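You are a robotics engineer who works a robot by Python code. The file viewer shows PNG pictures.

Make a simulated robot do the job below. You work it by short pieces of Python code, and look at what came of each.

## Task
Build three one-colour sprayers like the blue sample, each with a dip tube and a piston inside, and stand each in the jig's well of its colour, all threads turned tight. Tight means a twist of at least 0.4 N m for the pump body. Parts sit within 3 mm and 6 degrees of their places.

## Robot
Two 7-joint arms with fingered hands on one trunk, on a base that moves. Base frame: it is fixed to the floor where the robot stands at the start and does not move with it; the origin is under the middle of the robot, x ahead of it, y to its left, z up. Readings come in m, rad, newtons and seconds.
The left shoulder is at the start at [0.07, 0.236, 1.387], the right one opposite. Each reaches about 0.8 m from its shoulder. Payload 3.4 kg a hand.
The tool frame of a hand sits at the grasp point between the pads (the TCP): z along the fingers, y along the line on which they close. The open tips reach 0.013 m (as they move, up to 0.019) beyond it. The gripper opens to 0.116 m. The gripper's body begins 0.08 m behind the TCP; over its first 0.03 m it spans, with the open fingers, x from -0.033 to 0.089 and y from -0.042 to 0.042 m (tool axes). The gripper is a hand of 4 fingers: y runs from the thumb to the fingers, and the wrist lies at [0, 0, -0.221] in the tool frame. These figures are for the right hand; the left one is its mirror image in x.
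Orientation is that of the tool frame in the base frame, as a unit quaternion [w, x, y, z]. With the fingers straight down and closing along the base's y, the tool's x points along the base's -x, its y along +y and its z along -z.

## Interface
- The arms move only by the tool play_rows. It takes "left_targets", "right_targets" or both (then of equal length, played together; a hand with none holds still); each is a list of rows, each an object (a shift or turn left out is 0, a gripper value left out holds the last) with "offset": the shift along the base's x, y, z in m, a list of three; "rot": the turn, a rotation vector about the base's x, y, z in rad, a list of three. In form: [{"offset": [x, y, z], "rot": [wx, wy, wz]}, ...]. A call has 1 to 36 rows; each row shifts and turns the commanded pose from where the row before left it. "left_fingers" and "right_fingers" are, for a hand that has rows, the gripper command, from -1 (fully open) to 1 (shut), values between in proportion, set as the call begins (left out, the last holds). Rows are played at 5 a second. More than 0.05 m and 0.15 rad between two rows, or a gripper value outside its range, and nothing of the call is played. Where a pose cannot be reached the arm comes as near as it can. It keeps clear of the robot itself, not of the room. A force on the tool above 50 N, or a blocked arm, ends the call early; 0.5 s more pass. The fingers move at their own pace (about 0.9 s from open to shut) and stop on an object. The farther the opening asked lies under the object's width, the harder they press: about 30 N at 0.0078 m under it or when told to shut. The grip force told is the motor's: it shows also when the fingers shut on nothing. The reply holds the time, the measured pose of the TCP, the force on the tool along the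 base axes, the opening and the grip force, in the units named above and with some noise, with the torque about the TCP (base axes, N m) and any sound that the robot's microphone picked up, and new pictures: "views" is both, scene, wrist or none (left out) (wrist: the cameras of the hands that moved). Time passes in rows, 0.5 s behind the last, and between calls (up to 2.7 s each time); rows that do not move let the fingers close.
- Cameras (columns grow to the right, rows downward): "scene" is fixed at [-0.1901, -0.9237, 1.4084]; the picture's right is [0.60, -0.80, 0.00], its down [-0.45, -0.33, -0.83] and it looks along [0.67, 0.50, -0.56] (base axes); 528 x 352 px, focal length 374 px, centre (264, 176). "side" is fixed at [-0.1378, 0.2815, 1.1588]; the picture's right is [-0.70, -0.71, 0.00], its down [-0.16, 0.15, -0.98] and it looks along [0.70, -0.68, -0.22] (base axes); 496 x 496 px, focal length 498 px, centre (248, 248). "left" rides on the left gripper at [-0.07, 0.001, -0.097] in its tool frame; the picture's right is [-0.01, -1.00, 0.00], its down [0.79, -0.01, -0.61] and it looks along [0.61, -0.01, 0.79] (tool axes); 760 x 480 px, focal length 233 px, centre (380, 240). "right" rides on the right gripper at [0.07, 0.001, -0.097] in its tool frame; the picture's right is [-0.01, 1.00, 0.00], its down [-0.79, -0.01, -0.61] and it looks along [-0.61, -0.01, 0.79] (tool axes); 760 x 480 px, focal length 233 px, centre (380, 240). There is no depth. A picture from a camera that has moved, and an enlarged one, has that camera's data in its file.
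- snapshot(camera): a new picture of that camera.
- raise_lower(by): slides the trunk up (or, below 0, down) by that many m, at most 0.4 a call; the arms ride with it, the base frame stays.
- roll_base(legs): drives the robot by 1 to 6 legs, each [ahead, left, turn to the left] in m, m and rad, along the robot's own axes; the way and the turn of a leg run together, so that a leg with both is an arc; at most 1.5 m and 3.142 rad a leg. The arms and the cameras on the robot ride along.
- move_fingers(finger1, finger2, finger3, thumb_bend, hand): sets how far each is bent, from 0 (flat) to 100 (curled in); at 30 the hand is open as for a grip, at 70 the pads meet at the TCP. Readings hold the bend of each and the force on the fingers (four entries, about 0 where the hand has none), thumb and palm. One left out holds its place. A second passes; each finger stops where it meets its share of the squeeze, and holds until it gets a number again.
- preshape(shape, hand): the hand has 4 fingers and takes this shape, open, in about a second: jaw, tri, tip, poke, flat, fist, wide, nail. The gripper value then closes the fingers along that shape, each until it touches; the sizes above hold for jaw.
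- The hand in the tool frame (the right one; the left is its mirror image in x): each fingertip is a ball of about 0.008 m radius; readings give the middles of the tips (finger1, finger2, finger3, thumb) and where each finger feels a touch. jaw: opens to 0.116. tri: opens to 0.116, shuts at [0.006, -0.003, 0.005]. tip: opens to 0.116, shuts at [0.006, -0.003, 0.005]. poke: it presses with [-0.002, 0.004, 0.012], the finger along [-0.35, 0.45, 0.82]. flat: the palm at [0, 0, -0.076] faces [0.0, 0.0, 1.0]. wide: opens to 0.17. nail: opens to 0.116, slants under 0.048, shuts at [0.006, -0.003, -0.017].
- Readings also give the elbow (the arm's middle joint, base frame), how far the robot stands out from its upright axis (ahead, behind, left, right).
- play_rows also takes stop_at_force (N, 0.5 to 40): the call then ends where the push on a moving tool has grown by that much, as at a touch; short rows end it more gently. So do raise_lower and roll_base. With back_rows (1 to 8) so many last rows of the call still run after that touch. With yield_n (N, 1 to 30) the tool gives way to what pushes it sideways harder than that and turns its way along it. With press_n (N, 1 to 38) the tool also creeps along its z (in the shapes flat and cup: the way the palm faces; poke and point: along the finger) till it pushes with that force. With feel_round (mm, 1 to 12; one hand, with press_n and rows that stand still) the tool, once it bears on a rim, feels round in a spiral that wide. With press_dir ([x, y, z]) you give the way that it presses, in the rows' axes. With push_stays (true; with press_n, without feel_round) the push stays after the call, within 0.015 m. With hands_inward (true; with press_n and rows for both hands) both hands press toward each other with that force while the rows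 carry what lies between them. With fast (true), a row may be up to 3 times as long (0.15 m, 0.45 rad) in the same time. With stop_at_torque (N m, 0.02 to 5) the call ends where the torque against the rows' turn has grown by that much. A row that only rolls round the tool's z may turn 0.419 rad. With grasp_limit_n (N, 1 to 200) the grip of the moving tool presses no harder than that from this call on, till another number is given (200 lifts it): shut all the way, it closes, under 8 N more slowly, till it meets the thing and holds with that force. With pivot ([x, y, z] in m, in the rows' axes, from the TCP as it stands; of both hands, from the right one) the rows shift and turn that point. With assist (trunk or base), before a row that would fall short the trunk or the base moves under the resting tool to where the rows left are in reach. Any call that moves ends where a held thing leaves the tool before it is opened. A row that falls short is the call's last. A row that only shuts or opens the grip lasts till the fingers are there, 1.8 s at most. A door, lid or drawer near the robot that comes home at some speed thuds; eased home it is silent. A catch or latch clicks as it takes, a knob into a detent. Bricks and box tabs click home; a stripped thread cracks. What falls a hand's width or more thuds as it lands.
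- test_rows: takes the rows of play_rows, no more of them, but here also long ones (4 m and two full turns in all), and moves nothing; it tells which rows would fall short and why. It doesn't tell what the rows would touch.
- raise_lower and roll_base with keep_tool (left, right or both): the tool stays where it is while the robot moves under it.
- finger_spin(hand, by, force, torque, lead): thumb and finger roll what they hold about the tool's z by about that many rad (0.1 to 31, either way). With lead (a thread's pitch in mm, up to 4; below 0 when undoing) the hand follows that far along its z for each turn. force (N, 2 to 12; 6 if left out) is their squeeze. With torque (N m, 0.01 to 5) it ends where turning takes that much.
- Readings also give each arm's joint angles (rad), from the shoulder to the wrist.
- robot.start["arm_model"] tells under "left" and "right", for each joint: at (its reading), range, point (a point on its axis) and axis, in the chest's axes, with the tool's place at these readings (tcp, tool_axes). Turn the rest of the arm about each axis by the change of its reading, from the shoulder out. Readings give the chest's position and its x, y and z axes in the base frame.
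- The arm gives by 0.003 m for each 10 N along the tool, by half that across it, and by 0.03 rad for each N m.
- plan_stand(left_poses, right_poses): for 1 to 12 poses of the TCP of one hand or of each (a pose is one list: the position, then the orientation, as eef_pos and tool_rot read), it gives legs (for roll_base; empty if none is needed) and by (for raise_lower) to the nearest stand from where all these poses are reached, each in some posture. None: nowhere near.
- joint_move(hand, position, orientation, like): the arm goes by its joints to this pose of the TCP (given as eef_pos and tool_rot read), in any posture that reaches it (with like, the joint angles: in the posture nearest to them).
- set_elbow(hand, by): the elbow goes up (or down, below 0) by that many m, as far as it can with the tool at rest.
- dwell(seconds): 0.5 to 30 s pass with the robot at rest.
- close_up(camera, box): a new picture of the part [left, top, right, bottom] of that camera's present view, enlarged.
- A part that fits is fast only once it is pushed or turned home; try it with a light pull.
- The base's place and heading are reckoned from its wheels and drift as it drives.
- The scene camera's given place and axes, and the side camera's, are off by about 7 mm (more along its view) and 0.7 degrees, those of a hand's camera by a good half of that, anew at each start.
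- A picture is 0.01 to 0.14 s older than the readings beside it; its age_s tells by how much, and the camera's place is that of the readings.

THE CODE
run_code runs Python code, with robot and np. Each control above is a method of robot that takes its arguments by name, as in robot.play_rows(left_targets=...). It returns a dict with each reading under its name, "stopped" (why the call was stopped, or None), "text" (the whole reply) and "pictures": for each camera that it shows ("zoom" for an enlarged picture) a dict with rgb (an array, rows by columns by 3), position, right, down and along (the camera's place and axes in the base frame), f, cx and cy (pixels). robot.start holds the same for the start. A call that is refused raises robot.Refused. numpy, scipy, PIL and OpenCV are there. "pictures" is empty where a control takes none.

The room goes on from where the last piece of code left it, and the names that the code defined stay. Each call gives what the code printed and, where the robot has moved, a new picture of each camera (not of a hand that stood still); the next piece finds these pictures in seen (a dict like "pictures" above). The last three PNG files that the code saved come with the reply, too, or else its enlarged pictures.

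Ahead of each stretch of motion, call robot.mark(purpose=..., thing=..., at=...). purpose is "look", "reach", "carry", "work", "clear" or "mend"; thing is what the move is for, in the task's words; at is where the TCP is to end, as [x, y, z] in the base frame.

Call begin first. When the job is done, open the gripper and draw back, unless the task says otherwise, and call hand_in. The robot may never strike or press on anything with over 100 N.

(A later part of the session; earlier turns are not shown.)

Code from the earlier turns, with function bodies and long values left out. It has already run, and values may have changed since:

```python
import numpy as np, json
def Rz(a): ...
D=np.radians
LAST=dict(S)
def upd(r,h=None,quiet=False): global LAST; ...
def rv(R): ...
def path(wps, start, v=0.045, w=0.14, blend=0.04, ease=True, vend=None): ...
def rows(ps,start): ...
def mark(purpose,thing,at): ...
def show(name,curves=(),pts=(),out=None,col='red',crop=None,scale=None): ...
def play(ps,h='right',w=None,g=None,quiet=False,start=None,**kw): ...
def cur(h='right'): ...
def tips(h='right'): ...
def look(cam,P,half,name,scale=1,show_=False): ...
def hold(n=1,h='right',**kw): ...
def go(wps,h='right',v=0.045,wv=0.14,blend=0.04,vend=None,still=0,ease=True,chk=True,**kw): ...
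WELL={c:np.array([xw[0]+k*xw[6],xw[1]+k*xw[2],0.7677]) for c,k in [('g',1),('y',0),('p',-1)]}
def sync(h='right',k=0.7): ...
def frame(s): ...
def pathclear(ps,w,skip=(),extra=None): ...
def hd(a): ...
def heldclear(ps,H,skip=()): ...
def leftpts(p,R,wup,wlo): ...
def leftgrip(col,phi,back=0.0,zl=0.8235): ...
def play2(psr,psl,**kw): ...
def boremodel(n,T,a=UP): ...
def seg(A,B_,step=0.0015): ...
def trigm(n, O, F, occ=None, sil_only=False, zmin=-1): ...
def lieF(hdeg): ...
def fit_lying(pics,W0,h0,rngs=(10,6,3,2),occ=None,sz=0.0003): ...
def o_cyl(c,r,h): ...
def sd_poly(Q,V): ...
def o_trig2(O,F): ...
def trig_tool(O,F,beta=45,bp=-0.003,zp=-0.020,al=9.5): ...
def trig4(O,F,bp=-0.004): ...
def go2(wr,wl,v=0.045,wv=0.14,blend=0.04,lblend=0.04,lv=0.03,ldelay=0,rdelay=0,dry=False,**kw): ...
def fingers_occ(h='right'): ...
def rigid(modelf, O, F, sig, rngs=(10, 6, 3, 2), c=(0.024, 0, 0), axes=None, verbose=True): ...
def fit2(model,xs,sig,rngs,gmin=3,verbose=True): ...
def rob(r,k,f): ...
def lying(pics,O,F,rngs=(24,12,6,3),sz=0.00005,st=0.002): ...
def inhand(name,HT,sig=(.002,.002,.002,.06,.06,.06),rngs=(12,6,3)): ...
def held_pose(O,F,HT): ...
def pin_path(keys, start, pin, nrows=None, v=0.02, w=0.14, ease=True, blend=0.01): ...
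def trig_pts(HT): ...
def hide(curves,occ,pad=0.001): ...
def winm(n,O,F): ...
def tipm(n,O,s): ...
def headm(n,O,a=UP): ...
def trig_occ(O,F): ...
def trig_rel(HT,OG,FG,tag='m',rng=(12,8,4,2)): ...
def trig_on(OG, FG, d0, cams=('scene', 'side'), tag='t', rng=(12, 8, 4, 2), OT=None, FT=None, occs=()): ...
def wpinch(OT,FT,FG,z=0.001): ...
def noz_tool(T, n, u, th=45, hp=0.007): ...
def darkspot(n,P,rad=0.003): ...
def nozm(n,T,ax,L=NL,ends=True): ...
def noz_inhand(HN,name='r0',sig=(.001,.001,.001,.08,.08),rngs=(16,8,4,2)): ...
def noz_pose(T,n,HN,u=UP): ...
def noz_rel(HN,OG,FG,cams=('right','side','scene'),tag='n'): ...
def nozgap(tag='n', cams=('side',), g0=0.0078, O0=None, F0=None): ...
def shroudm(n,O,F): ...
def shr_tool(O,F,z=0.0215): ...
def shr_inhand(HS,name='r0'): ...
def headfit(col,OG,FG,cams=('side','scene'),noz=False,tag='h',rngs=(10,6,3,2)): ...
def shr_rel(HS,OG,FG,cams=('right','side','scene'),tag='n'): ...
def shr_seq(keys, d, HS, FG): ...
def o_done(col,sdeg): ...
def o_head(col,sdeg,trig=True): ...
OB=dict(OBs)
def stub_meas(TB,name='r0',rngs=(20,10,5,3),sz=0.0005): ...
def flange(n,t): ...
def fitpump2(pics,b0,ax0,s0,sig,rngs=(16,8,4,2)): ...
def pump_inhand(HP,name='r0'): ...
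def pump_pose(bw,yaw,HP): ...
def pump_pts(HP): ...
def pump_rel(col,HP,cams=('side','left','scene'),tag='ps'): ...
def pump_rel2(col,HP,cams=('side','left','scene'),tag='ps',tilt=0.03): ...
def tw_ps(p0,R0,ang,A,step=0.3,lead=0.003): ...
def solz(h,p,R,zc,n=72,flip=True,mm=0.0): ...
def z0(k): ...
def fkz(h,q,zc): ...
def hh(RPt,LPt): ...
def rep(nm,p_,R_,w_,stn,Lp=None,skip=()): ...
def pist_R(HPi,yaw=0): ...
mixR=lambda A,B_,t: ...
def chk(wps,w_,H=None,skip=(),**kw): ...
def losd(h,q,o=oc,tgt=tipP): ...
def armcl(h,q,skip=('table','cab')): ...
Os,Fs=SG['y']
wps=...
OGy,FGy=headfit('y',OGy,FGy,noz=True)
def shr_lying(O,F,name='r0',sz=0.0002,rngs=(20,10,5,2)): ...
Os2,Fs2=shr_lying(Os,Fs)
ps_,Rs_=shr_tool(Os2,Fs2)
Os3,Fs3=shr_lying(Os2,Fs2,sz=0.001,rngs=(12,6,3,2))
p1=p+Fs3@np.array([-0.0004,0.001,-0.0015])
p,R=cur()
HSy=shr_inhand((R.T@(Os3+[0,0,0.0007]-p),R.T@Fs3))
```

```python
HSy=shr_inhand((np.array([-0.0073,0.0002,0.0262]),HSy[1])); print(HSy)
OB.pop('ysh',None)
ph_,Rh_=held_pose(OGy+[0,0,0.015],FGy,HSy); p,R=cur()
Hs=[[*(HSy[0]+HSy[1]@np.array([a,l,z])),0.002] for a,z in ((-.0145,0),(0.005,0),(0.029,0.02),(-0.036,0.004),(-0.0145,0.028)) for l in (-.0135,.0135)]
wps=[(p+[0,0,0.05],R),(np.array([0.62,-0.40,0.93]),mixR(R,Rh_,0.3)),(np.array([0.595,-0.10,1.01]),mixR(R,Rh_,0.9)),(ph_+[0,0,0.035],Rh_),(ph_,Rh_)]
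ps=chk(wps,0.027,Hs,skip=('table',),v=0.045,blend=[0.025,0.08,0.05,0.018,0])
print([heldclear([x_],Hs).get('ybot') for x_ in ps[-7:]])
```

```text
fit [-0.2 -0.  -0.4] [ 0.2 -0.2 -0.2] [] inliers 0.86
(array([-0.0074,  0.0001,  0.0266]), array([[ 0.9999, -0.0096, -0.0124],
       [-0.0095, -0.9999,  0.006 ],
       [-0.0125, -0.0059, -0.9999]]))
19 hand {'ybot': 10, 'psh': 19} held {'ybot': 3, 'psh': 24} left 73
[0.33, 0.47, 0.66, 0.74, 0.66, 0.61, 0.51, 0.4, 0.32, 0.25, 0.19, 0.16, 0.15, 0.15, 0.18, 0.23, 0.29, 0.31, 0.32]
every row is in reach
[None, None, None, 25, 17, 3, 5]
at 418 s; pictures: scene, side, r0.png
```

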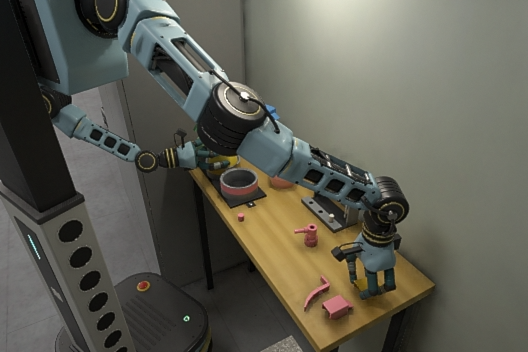

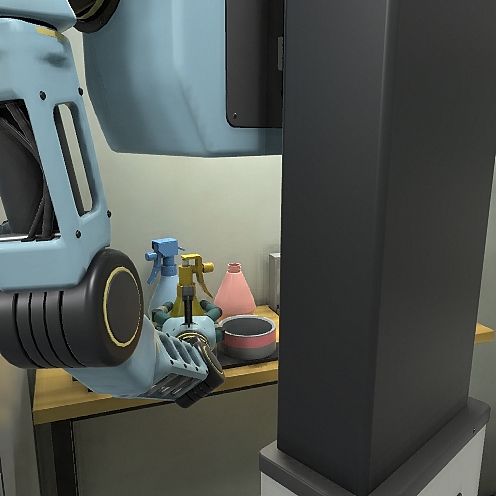

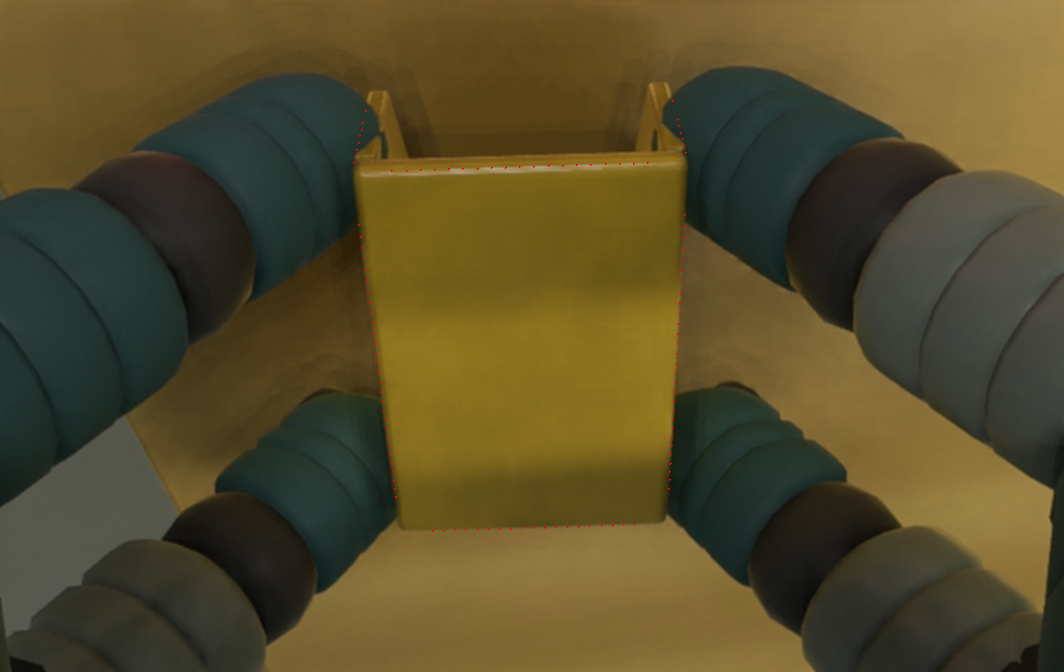

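```python
ph_,Rh_=held_pose(OGy+[0,0,0.031],FGy,HSy)
wps=[(p+[0,0,0.05],R),(np.array([0.60,-0.40,0.875]),mixR(R,Rh_,0.3)),(np.array([0.595,-0.20,0.91]),mixR(R,Rh_,0.7)),(np.array([0.583,-0.09,1.0]),mixR(R,Rh_,0.95)),(ph_+[0,-0.01,0.014],Rh_),(ph_,Rh_)]
ps=chk(wps,0.027,Hs,skip=('table',),v=0.045,blend=[0.025,0.08,0.06,0.04,0.01,0])
print([heldclear([x_],Hs).get('ybot') for x_ in ps[-8:]])
mark('carry','yellow shroud',held_pose(OGy,FGy,HSy)[0])
r=go(wps,v=0.045,blend=[0.025,0.08,0.06,0.04,0.01,0]); sync(); tips()
HSy=shr_inhand(HSy)
d=shr_rel(HSy,OGy,FGy)
```

```text
19 hand {'ybot': 23, 'psh': 19} held {'ybot': 6, 'psh': 24} left 82
[0.33, 0.47, 0.66, 0.77, 0.73, 0.67, 0.55, 0.46, 0.39, 0.33, 0.28, 0.23, 0.19, 0.15, 0.15, 0.19, 0.24, 0.28, 0.3]
every row is in reach
[None, None, None, None, 22, 19, 12, 6]
right t=422.4 p [0.5687 0.0022 0.9882] z [-0.002  0.013 -1.   ] y [-0.997 -0.076  0.001] F [-0.2  0.4 -0.8] M [0.   0.   0.02] w 0.0267 gf 9.2 
   q [ 0.66  0.8  -0.93  2.23  1.04 -1.83 -1.64] elbow [ 0.543 -0.297  1.146] chest z 1.2971 stopped None
   >> right joints allow a turn about the tool's z of: [4.712, -1.396] | stops so far: 1, the hardest at 55 N
   err mm [-2.4 -0.8  1.7] rot [-0.003 -0.002  0.006]
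tips [[18.5, 19.5, 3.8], [-18.9, 20.2, 3.9], [-18.7, -19.8, 3.1], [19.1, -20.3, 3.5]] forces [7.9, 7.4, 7.5, 0.0, 7.6, 0.0] bend [62.0, 62.0, 62.0, 61.0]
fit [-0.3 -0.1 -0.1] [ 0.2  0.1 -0.2] [] inliers 0.84
right head [0.9 0.4] shroud [0. 0.] rel [-2.6 12.6] [ 0.05  1.   -0.  ] [-0.91  0.04  0.41]
side head [-0.2 -0.1] shroud [1.  0.9] rel [ 1.8 31.5] [ 0.95 -0.32  0.  ] [0.08 0.25 0.97]
scene head [0.3 0.7] shroud [-0.6  0.7] rel [-2.4 28.5] [ 0.44  0.9  -0.  ] [-0.39  0.19  0.9 ]
shroud - home (forward,left,up) [ 0.8 -2.7 33. ] res [-0.2 -0.1 -0.  -0.3  0.3  0.3] turn [ 0.2  0.  -0.1]
at 422 s; pictures: scene, right, left, side, r0.png, q.png
```

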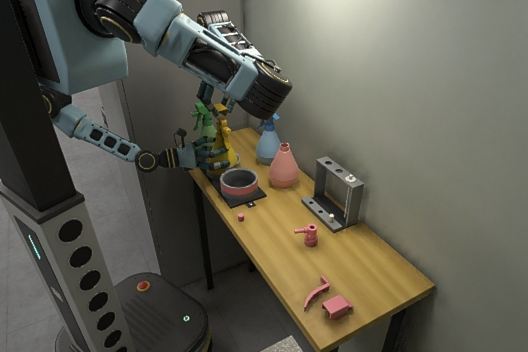

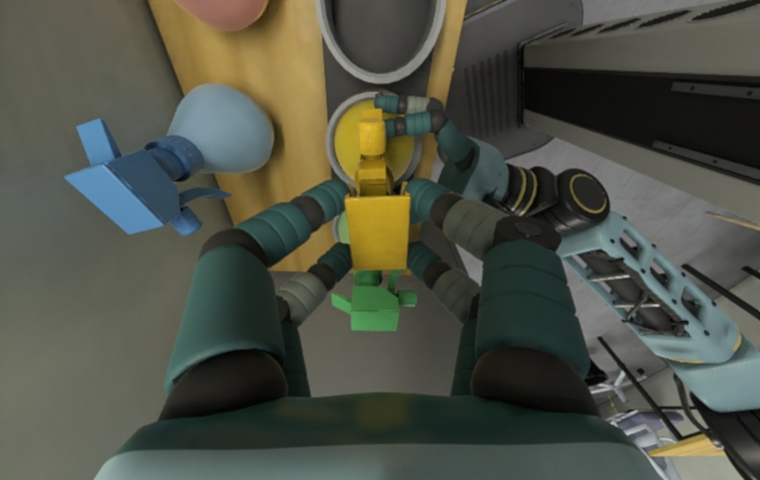

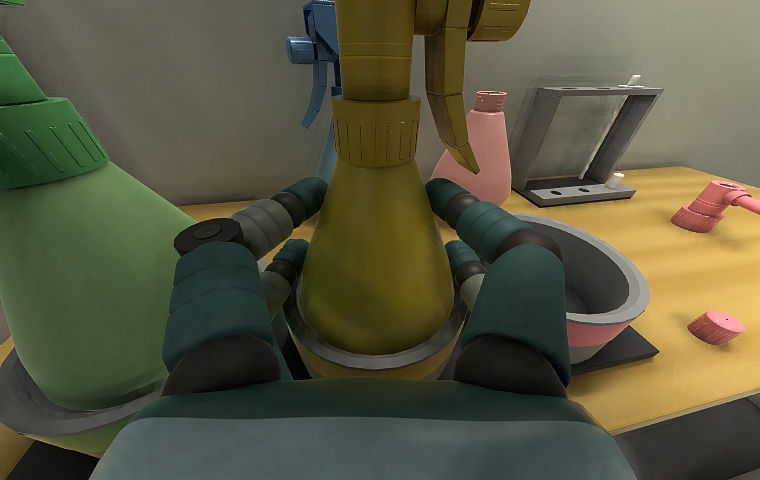

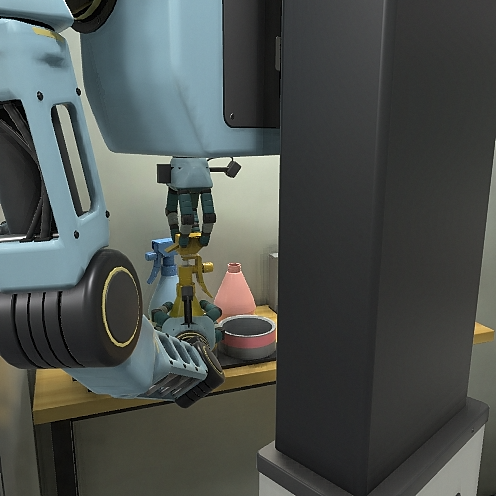

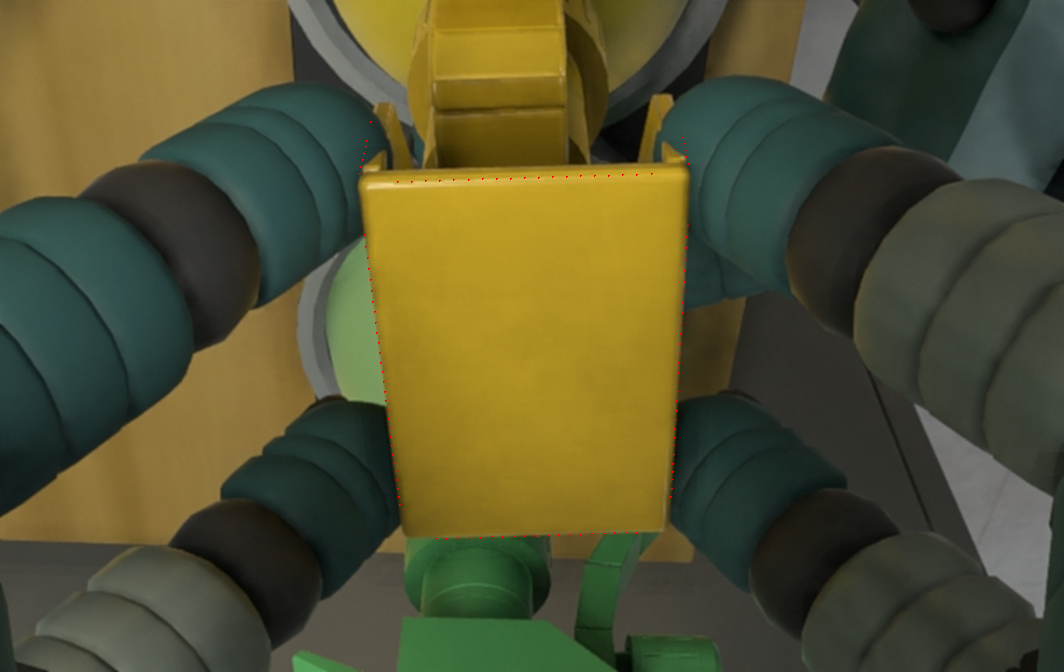

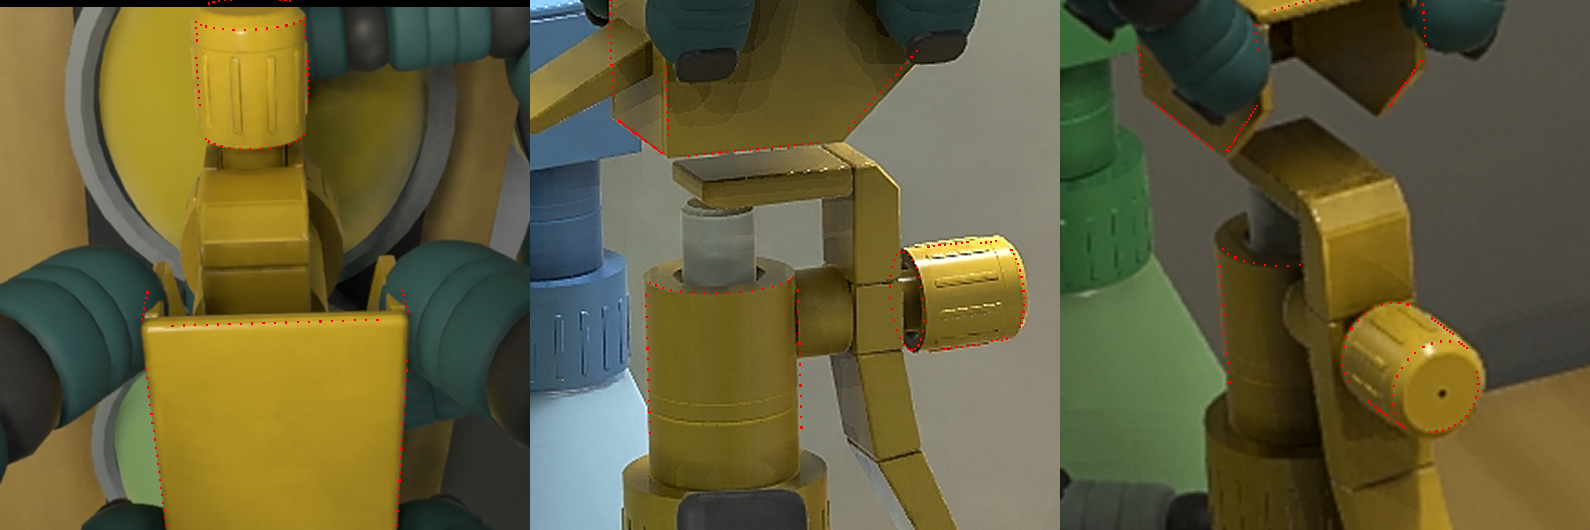

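```python
ks=shr_seq([(-0.3,-1.8,27,0.3),(-0.8,-1.6,19,1.2),(-1,-1.8,14,2),(-1,-2,12.3,2.5)],d,HSy,FGy)
r=play(ks); sync()
d=shr_rel(HSy,OGy,FGy)
```

```text
right t=423.8 p [0.5701 0.004  0.9665] z [ 0.033  0.015 -0.999] y [-0.997 -0.075 -0.034] F [-1.2  0.1 -0.2] M [-0.01 -0.   -0.02] w 0.0267 gf 9.1 
   q [ 0.63  0.81 -0.98  2.22  0.95 -1.77 -1.65] elbow [ 0.536 -0.3    1.14 ] chest z 1.2971 stopped None
   >> right joints allow a turn about the tool's z of: [4.887, -1.396] | stops so far: 1, the hardest at 55 N
   err mm [ 1.1 -0.4 -0.5] rot [-0.002  0.004  0.002]
right head [-0.2  0.6] shroud [0. 0.] rel [-0.1  5.7] [ 0.09  1.   -0.  ] [-0.89  0.08  0.46]
side head [-0.2  0.6] shroud [0.9 0.8] rel [-0.2 10.7] [ 0.95 -0.32  0.  ] [0.08 0.25 0.97]
scene head [0.4 0.9] shroud [ 2.  -0.5] rel [0.8 9.1] [ 0.44  0.9  -0.  ] [-0.39  0.19  0.9 ]
shroud - home (forward,left,up) [-0.2  0.4 10.6] res [ 0.5 -0.7 -0.1 -0.3 -0.5  0.7] turn [ 2.4 -0.   0. ]
at 424 s; pictures: scene, right, left, side, q.png
```

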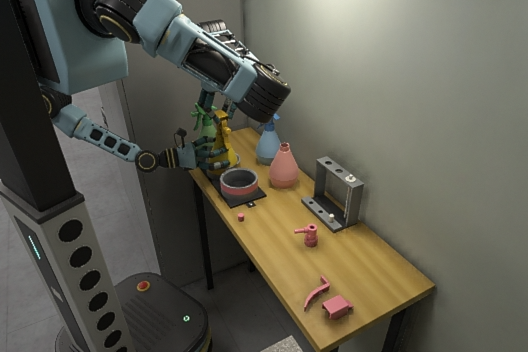

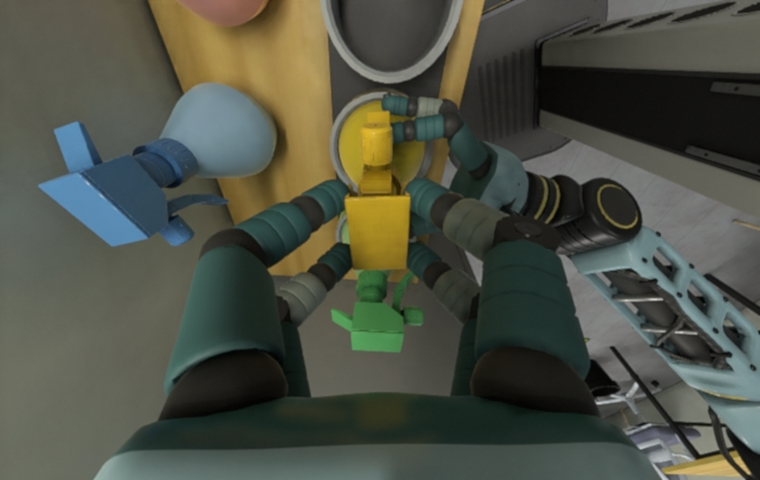

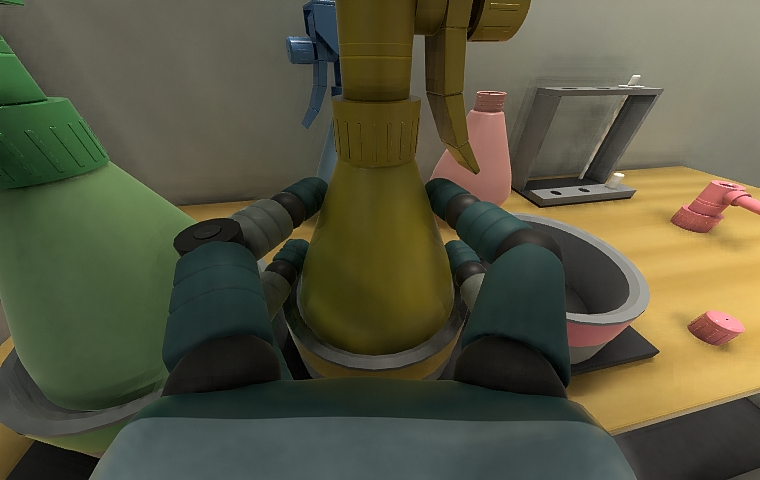

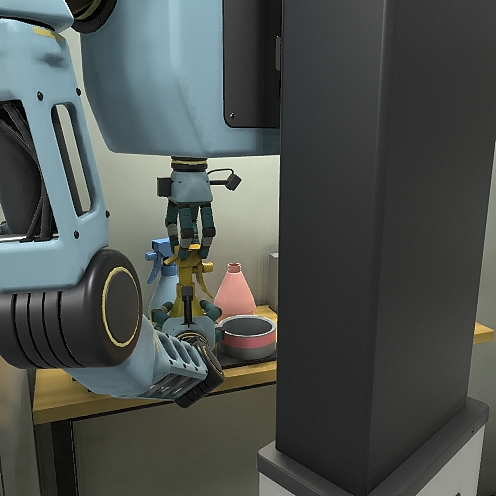

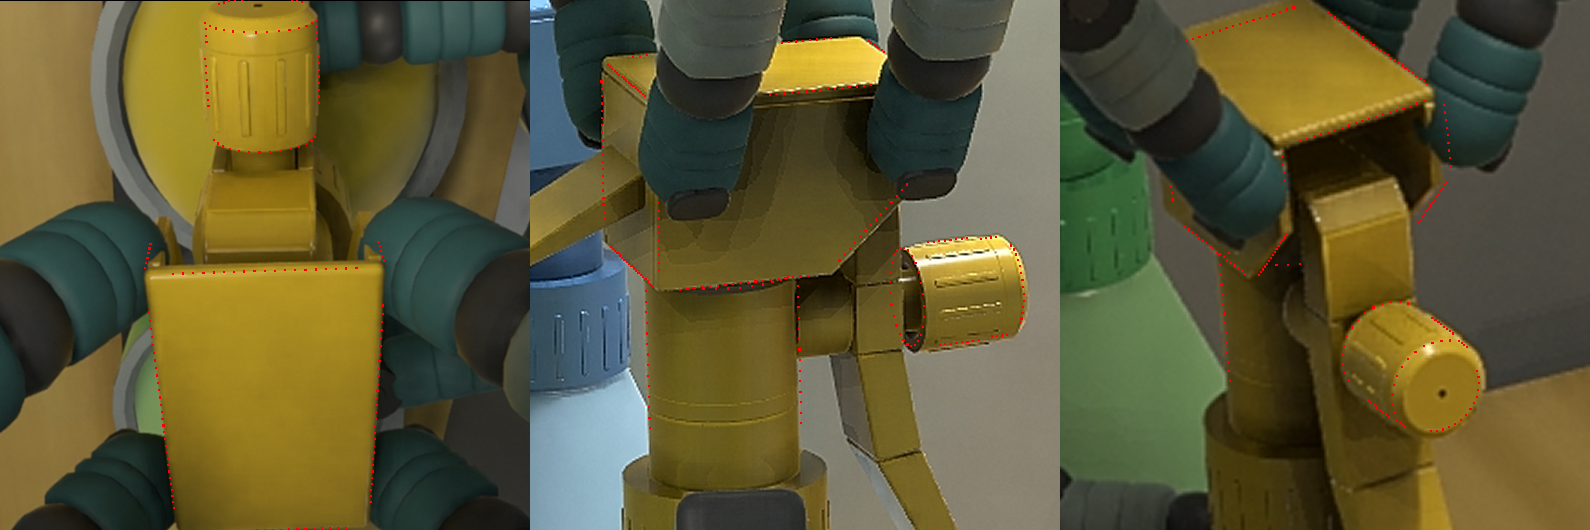

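```python
d=FGy@np.array([-0.0003,0.0,0.0108])
ks=shr_seq([(-1,-2,10.3,3.5),(-1,-2,8.6,5.5),(-1,-.5,8.4,5.5),(-1,1,8.4,5.5),(-1,1.4,8,4.5),(-1,1.4,7,2.5),(-1,1.2,5.8,.5),(-.5,.5,4.5,0)],d,HSy,FGy)
mark('work','yellow shroud',ks[-1][0]-[0,0,0.0045])
r=play(ks,stop_at_force=6); sync(); upd(r,'left')
d=shr_rel(HSy,OGy,FGy)
```

```text
right t=426.0 p [0.5727 0.004  0.9609] z [-0.005  0.015 -1.   ] y [-0.997 -0.073  0.004] F [-0.2 -0.2 -0.4] M [-0.03  0.01  0.  ] w 0.0267 gf 8.9 
   q [ 0.63  0.8  -0.97  2.18  0.98 -1.76 -1.68] elbow [ 0.537 -0.295  1.138] chest z 1.297 stopped None
   >> right joints allow a turn about the tool's z of: [4.887, -1.396] | stops so far: 1, the hardest at 55 N
   err mm [ 1.3 -0.4  0.5] rot [ 0.001 -0.002 -0.   ]
left t=426.0 p [0.5707 0.0135 0.8455] z [ 0.979 -0.203  0.   ] y [0.203 0.979 0.   ] F [ 0.8 -0.8  5.2] M [ 0.07 -0.03  0.01] w 0.0543 gf 4.7 
   q [-0.11 -0.05 -0.97  1.05  0.57  0.66  0.98] elbow [0.153 0.204 1.026] chest z 1.297 stopped None
   >> right joints allow a turn about the tool's z of: [4.887, -1.396] | stops so far: 1, the hardest at 55 N
right head [ 0.3 -0.2] shroud [0. 0.] rel [0.9 3.8] [-0.01  1.   -0.  ] [-0.88 -0.    0.47]
side head [-0.2  0.1] shroud [0.3 1.2] rel [-1.1  6.3] [ 0.95 -0.32  0.  ] [0.08 0.25 0.97]
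scene head [0.4 0.8] shroud [-0.1  1.2] rel [0.  5.7] [ 0.44  0.9  -0.  ] [-0.39  0.19  0.9 ]
shroud - home (forward,left,up) [-1.   0.8  6.1] res [-0.2 -0.1 -0.  -0.2  0.2  0.3] turn [ 0.  0. -0.]
at 426 s; pictures: scene, right, side, q.png
```

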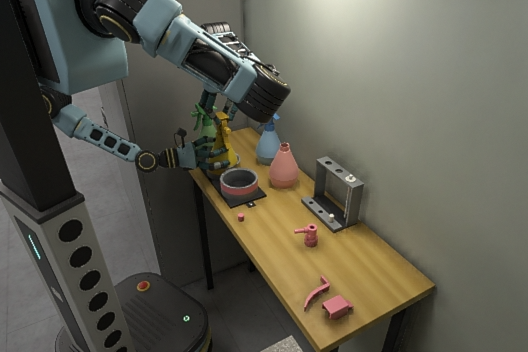

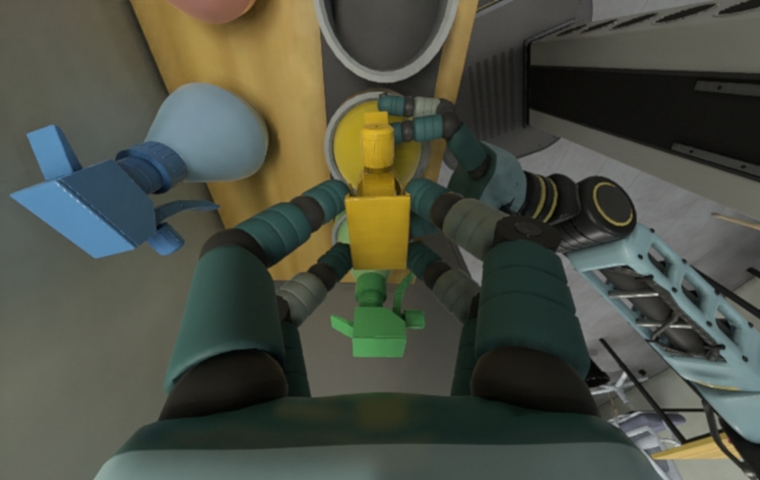

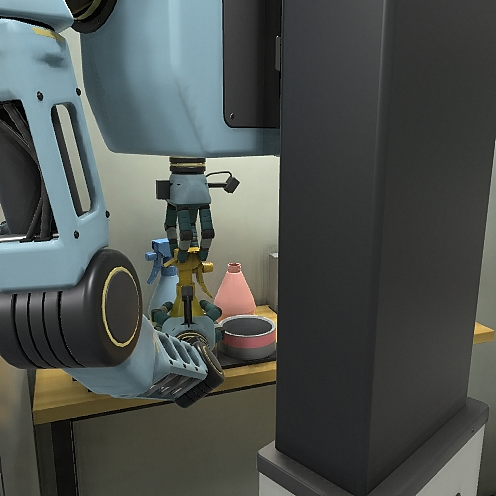

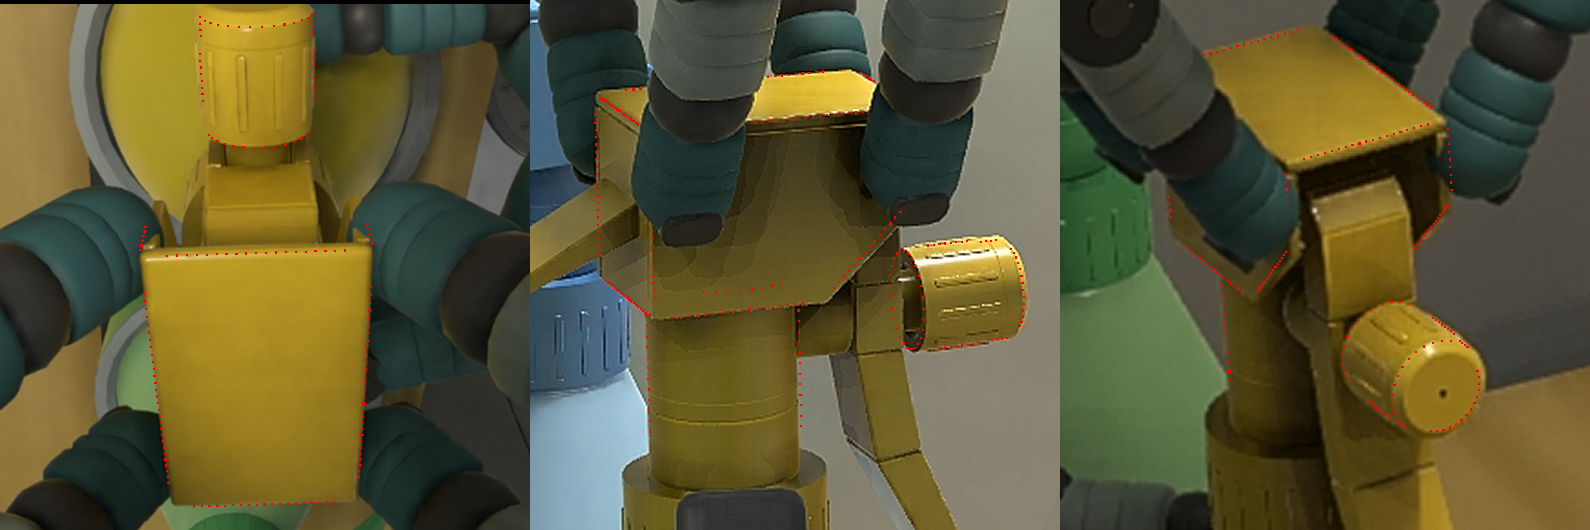

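```python
p,R=cur(); P0s=p.copy()
a=[(p+FGy@[0.0007*min(1,dd_/0.004),-0.0005*min(1,dd_/0.004),-dd_],R) for dd_ in (0.0025,0.005,0.007,0.0085,0.010)]
r=play(a,stop_at_force=12); sync(); upd(r,'left'); tips()
d=shr_rel(HSy,OGy,FGy)
```

```text
right t=427.6 p [0.5715 0.0027 0.9534] z [-0.003  0.014 -1.   ] y [-0.997 -0.073  0.002] F [ 0.8 -0.2  4.3] M [-0.07 -0.05  0.  ] w 0.0267 gf 9.2 
   q [ 0.62  0.8  -0.98  2.17  0.96 -1.74 -1.68] elbow [ 0.536 -0.297  1.136] chest z 1.2971 stopped None
   >> right joints allow a turn about the tool's z of: [4.887, -1.396] | heard: snap | stops so far: 1, the hardest at 55 N
   err mm [-0.4 -0.7  2.7] rot [-0.001 -0.003 -0.   ]
left t=427.6 p [0.5706 0.0135 0.8455] z [ 0.979 -0.204 -0.   ] y [0.204 0.979 0.001] F [0.3 0.9 4.2] M [ 0.1  -0.02  0.  ] w 0.0542 gf 3.7 
   q [-0.11 -0.05 -0.97  1.05  0.57  0.66  0.98] elbow [0.152 0.203 1.025] chest z 1.2971 stopped None
   >> right joints allow a turn about the tool's z of: [4.887, -1.396] | heard: snap | stops so far: 1, the hardest at 55 N
tips [[18.5, 19.5, 3.8], [-18.9, 20.2, 3.9], [-18.7, -19.8, 3.1], [19.1, -20.3, 3.5]] forces [8.5, 7.3, 8.1, 0.0, 8.7, 0.0] bend [62.0, 62.0, 62.0, 61.0]
right head [ 0.3 -1.1] shroud [0. 0.] rel [ 0.2 -0.3] [ 0.01  1.   -0.  ] [-0.86  0.01  0.51]
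side head [-0.2 -0.4] shroud [-0.1  1.8] rel [-0.3 -0.6] [ 0.95 -0.32  0.  ] [0.08 0.25 0.97]
scene head [0.1 0.7] shroud [-0.4  1.9] rel [-0.1 -1.3] [ 0.44  0.9  -0.  ] [-0.39  0.19  0.9 ]
shroud - home (forward,left,up) [-0.2  0.1 -1.1] res [-0.1 -0.1  0.1 -0.4  0.1  0.5] turn [ 0.1 -0.  -0. ]
at 428 s; pictures: scene, right, left, side, q.png
```

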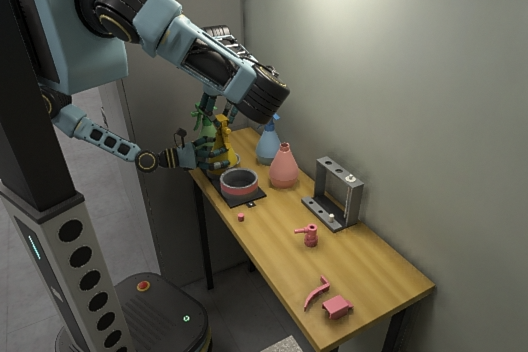

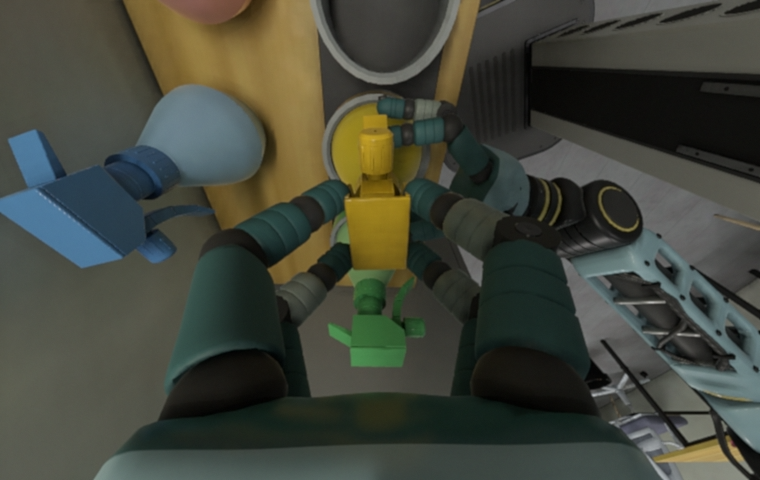

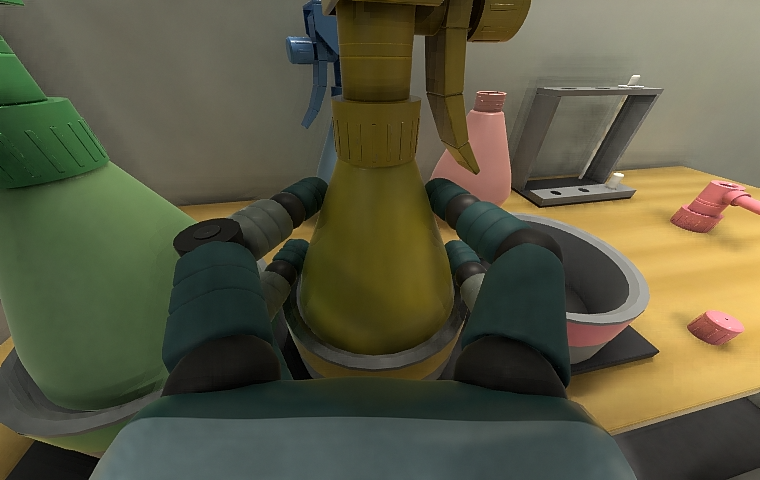

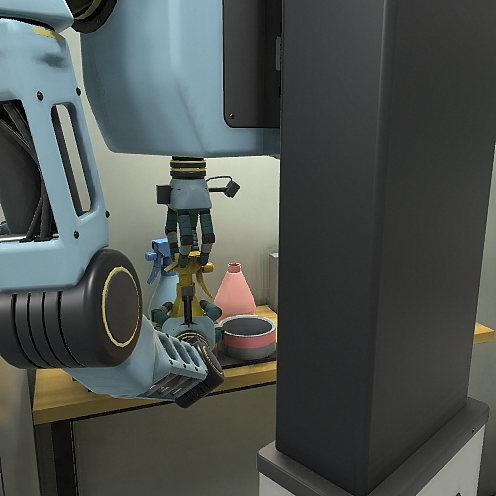

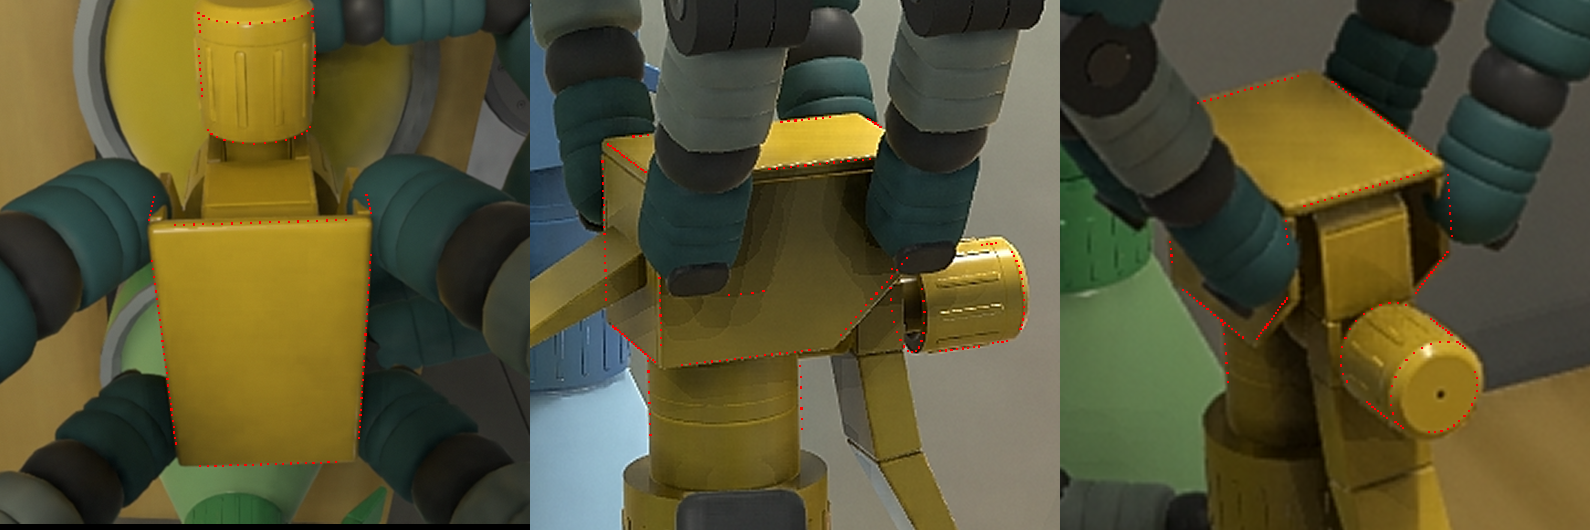

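```python
p,R=cur()
r=play([(p+[0,0,0.003],R),(p+[0,0,0.0055],R),(p+[0,0,0.0055],R)]); sync(); upd(r,'left'); tips()
d=shr_rel(HSy,OGy,FGy)
```

```text
right t=428.8 p [0.5715 0.0044 0.9549] z [-0.003  0.014 -1.   ] y [-0.997 -0.073  0.002] F [-0.5 -0.1 -5.4] M [-0.06 -0.03  0.  ] w 0.0264 gf 9.1 
   q [ 0.62  0.8  -0.98  2.17  0.96 -1.74 -1.68] elbow [ 0.538 -0.3    1.136] chest z 1.297 stopped None
   >> right joints allow a turn about the tool's z of: [4.887, -1.396] | stops so far: 1, the hardest at 55 N
   err mm [-0.1  1.4 -3.2] rot [-0.    -0.002 -0.   ]
left t=428.8 p [0.5708 0.0133 0.8457] z [ 0.979 -0.202 -0.   ] y [0.202 0.979 0.001] F [0.4 0.1 4.4] M [ 0.07 -0.01 -0.01] w 0.0545 gf 3.9 
   q [-0.11 -0.05 -0.97  1.05  0.57  0.66  0.98] elbow [0.153 0.205 1.023] chest z 1.297 stopped None
   >> right joints allow a turn about the tool's z of: [4.887, -1.396] | stops so far: 1, the hardest at 55 N
tips [[18.5, 19.5, 3.8], [-18.9, 20.2, 3.9], [-18.7, -19.8, 3.1], [19.1, -20.3, 3.5]] forces [8.1, 7.0, 7.1, 0.0, 8.2, 0.1] bend [62.0, 62.0, 62.0, 61.0]
right head [0.2 0.7] shroud [0. 0.] rel [0.4 0.5] [ 0.01  1.   -0.  ] [-0.87  0.01  0.49]
side head [-0.1  0.1] shroud [ 0.8 -0.9] rel [-0.4 -0.7] [ 0.95 -0.32  0.  ] [0.08 0.25 0.97]
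scene head [0.4 1. ] shroud [ 0.3 -1.1] rel [-0.2 -1.3] [ 0.44  0.9  -0.  ] [-0.39  0.19  0.9 ]
shroud - home (forward,left,up) [-0.6  0.2 -1.1] res [-0.2 -0.5 -0.2 -0.3  0.1  0.6] turn [ 0.1 -0.  -0. ]
at 429 s; pictures: scene, side, q.png
```

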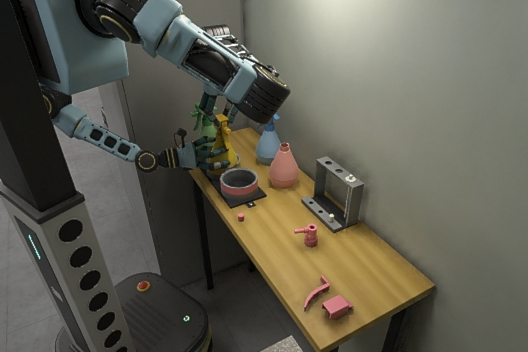

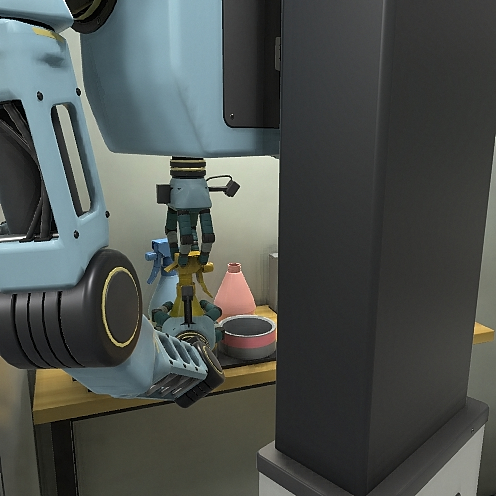

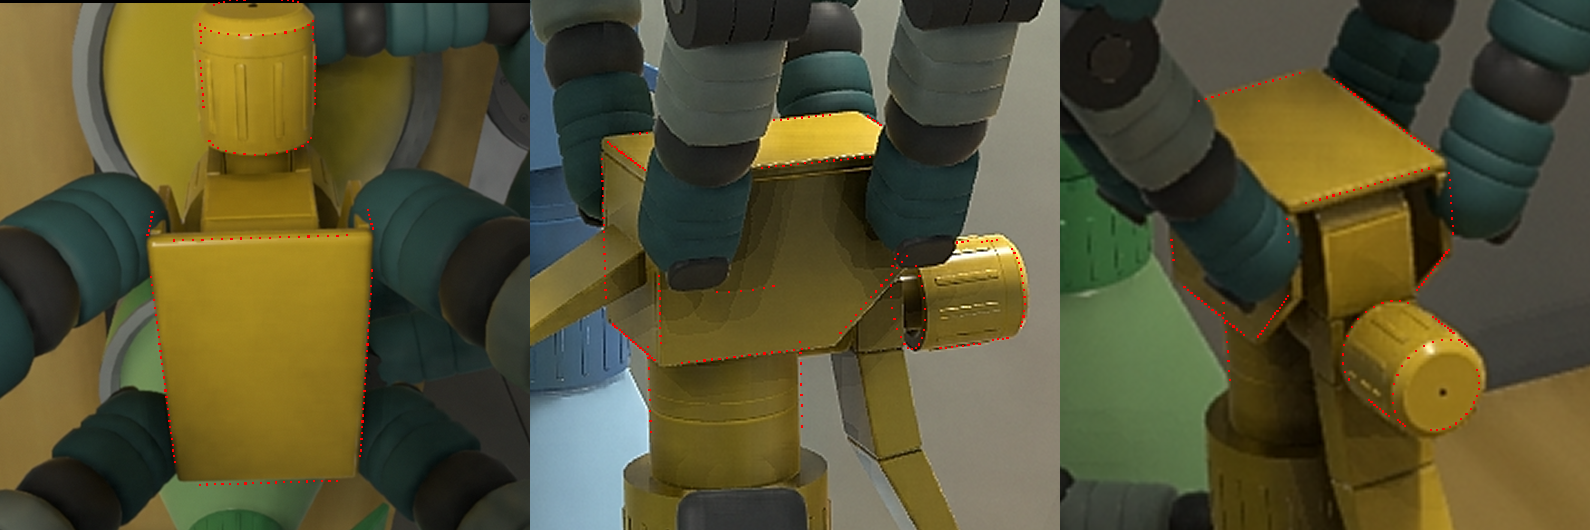

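```python
pls,Rls=leftgrip('y',-12,0.105,0.8275)
mark('clear','yellow bottle',pls)
r=robot.move_fingers(finger1=51,finger2=40,finger3=40,thumb_bend=51,hand='left'); upd(r,'left'); upd(r,'right'); tips('left'); sync(); sync('left')
p,R=cur(); A_=np.array([WELL['y'][0],WELL['y'][1],0]); O_=p+R@HSy[0]; A0=np.array([O_[0],O_[1],0]); print(A0-A_)
ang_=-D(94.5); prof=np.array([0,0,0,0,0.5]+[1]*11+[0.6,0.3]); fs=np.cumsum(prof)/prof.sum(); print(np.abs(np.diff(fs*ang_)).max())
psr=[(A0+(A_-A0)*f*0.6+Rz(f*ang_)@(p-A0)+[0,0,-0.001*f],Rz(f*ang_)@R) for f in fs]
psl=path([(pls,Rls)],cur('left'),v=0.025); psl+=[psl[-1]]*(len(psr)-len(psl))
print([round(1000*float((o_trig2(OGy,frame(hd(D(-85.5)+f*ang_)))(leftpts(*b,0.064,0.088)[:,:3])-leftpts(*b,0.064,0.088)[:,3]).min())) for f,b in zip(fs,psl)])
print(robot.test_rows(right_targets=rows(psr,cur()),left_targets=rows(psl,cur('left')))['text'],pathclear(psr,0.027,skip=('ybot',)))
```

```text
left t=429.9 p [0.5714 0.0132 0.8437] z [ 0.979 -0.204 -0.003] y [0.204 0.979 0.   ] F [-0.2 -0.4 -0.2] M [ 0.   -0.01  0.03] w 0.0571 gf 0.1 
   q [-0.11 -0.05 -0.97  1.05  0.57  0.66  0.98] elbow [0.153 0.203 1.024] chest z 1.2968 stopped None
   >> stops so far: 1, the hardest at 55 N
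right t=429.9 p [0.5714 0.0043 0.9565] z [-0.005  0.015 -1.   ] y [-0.997 -0.073  0.004] F [-0.4  0.2 -0.6] M [-0.02  0.01  0.01] w 0.0264 gf 8.6 
   q [ 0.62  0.8  -0.98  2.17  0.97 -1.74 -1.68] elbow [ 0.538 -0.299  1.137] chest z 1.2968 stopped None
   >> stops so far: 1, the hardest at 55 N
tips [[-18.7, 35.0, 5.1], [18.7, 50.3, 4.8], [19.6, -50.7, 5.5], [-18.8, -36.4, 5.2]] forces [0.0, 0.0, 0.0, 0.0, 0.0, 0.0] bend [51.0, 41.0, 41.0, 51.0]
[-0.0001  0.0002  0.    ]
0.13301097928505184
[8, 22, 44, 66, 81, 87, 85, 79, 73, 68, 63, 59, 56, 55, 55, 55, 54, 54]
every row is in reach
left fingertips at the last pose, as now bent (base frame): [[0.461, -0.136, 0.866], [0.469, -0.123, 0.828], [0.41, -0.205, 0.828], [0.419, -0.193, 0.866]]
right fingertips at the last pose, as now bent (base frame): [[0.509, -0.195, 0.951], [0.543, -0.21, 0.951], [0.527, -0.247, 0.951], [0.492, -0.231, 0.95]] {}
at 430 s; pictures: scene, left, side
```

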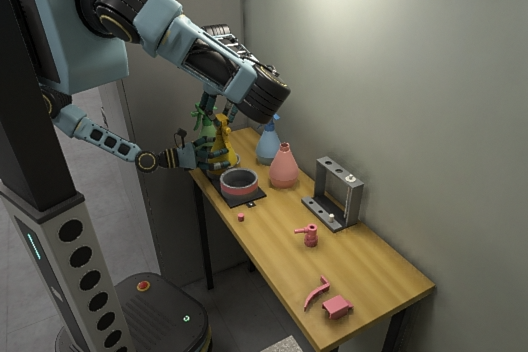

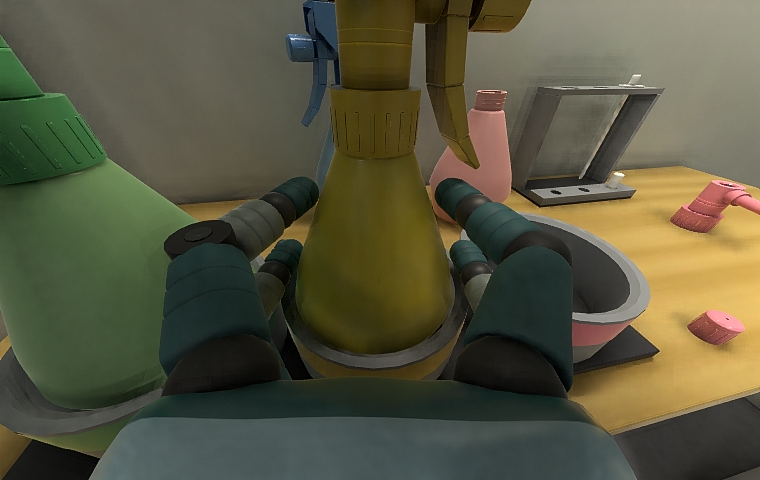

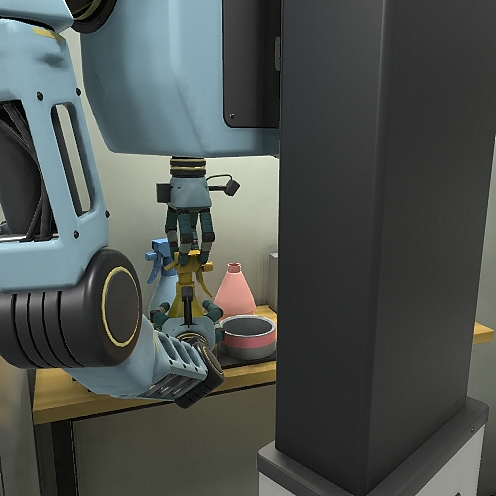

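```python
prof=np.array([0,0,0.5]+[1]*11+[0.6,0.3]); fs=np.cumsum(prof)/prof.sum()
psr=[(A0+Rz(f*ang_)@(p-A0)+[0,0,-0.0025*max(0,(f-0.7)/0.3)],Rz(f*ang_)@R) for f in fs]
psl=path([(pls,Rls)],cur('left'),v=0.025); psl+=[psl[-1]]*(len(psr)-len(psl))
mark('carry','yellow sprayer',psr[-1][0])
r=play2(psr,psl); sync(); sync('left'); tips()
```

```text
right t=433.9 p [0.5625 0.0121 0.9536] z [ 0.012  0.002 -1.   ] y [0.004 1.    0.003] F [-0.4 -0.5  1.1] M [-0.01 -0.01 -0.04] w 0.0264 gf 8.8 
   q [ 0.54  0.72 -0.92  2.18  0.88 -1.83 -0.04] elbow [ 0.527 -0.285  1.117] chest z 1.2949 stopped None
   >> left joints allow a turn about the tool's z of: [2.967, -2.269] | right joints allow a turn about the tool's z of: [3.142, -3.142] | stops so far: 1, the hardest at 55 N
left t=433.9 p [0.4655 0.0335 0.8468] z [ 0.978 -0.21  -0.   ] y [ 0.21   0.978 -0.004] F [-0.4  0.9  0.3] M [-0.01  0.04 -0.01] w 0.0564 gf 0.1 
   q [-0.34  0.2  -0.99  1.34  0.55  0.73  0.96] elbow [0.066 0.243 1.033] chest z 1.2949 stopped None
   >> left joints allow a turn about the tool's z of: [2.967, -2.269] | right joints allow a turn about the tool's z of: [3.142, -3.142] | stops so far: 1, the hardest at 55 N
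tips [[18.5, 19.5, 3.8], [-18.9, 20.2, 3.9], [-18.7, -19.8, 3.1], [19.1, -20.3, 3.5]] forces [8.4, 7.4, 7.5, 0.1, 8.3, 0.0] bend [62.0, 62.0, 62.0, 61.0]
at 434 s; pictures: scene, right, left, side
```

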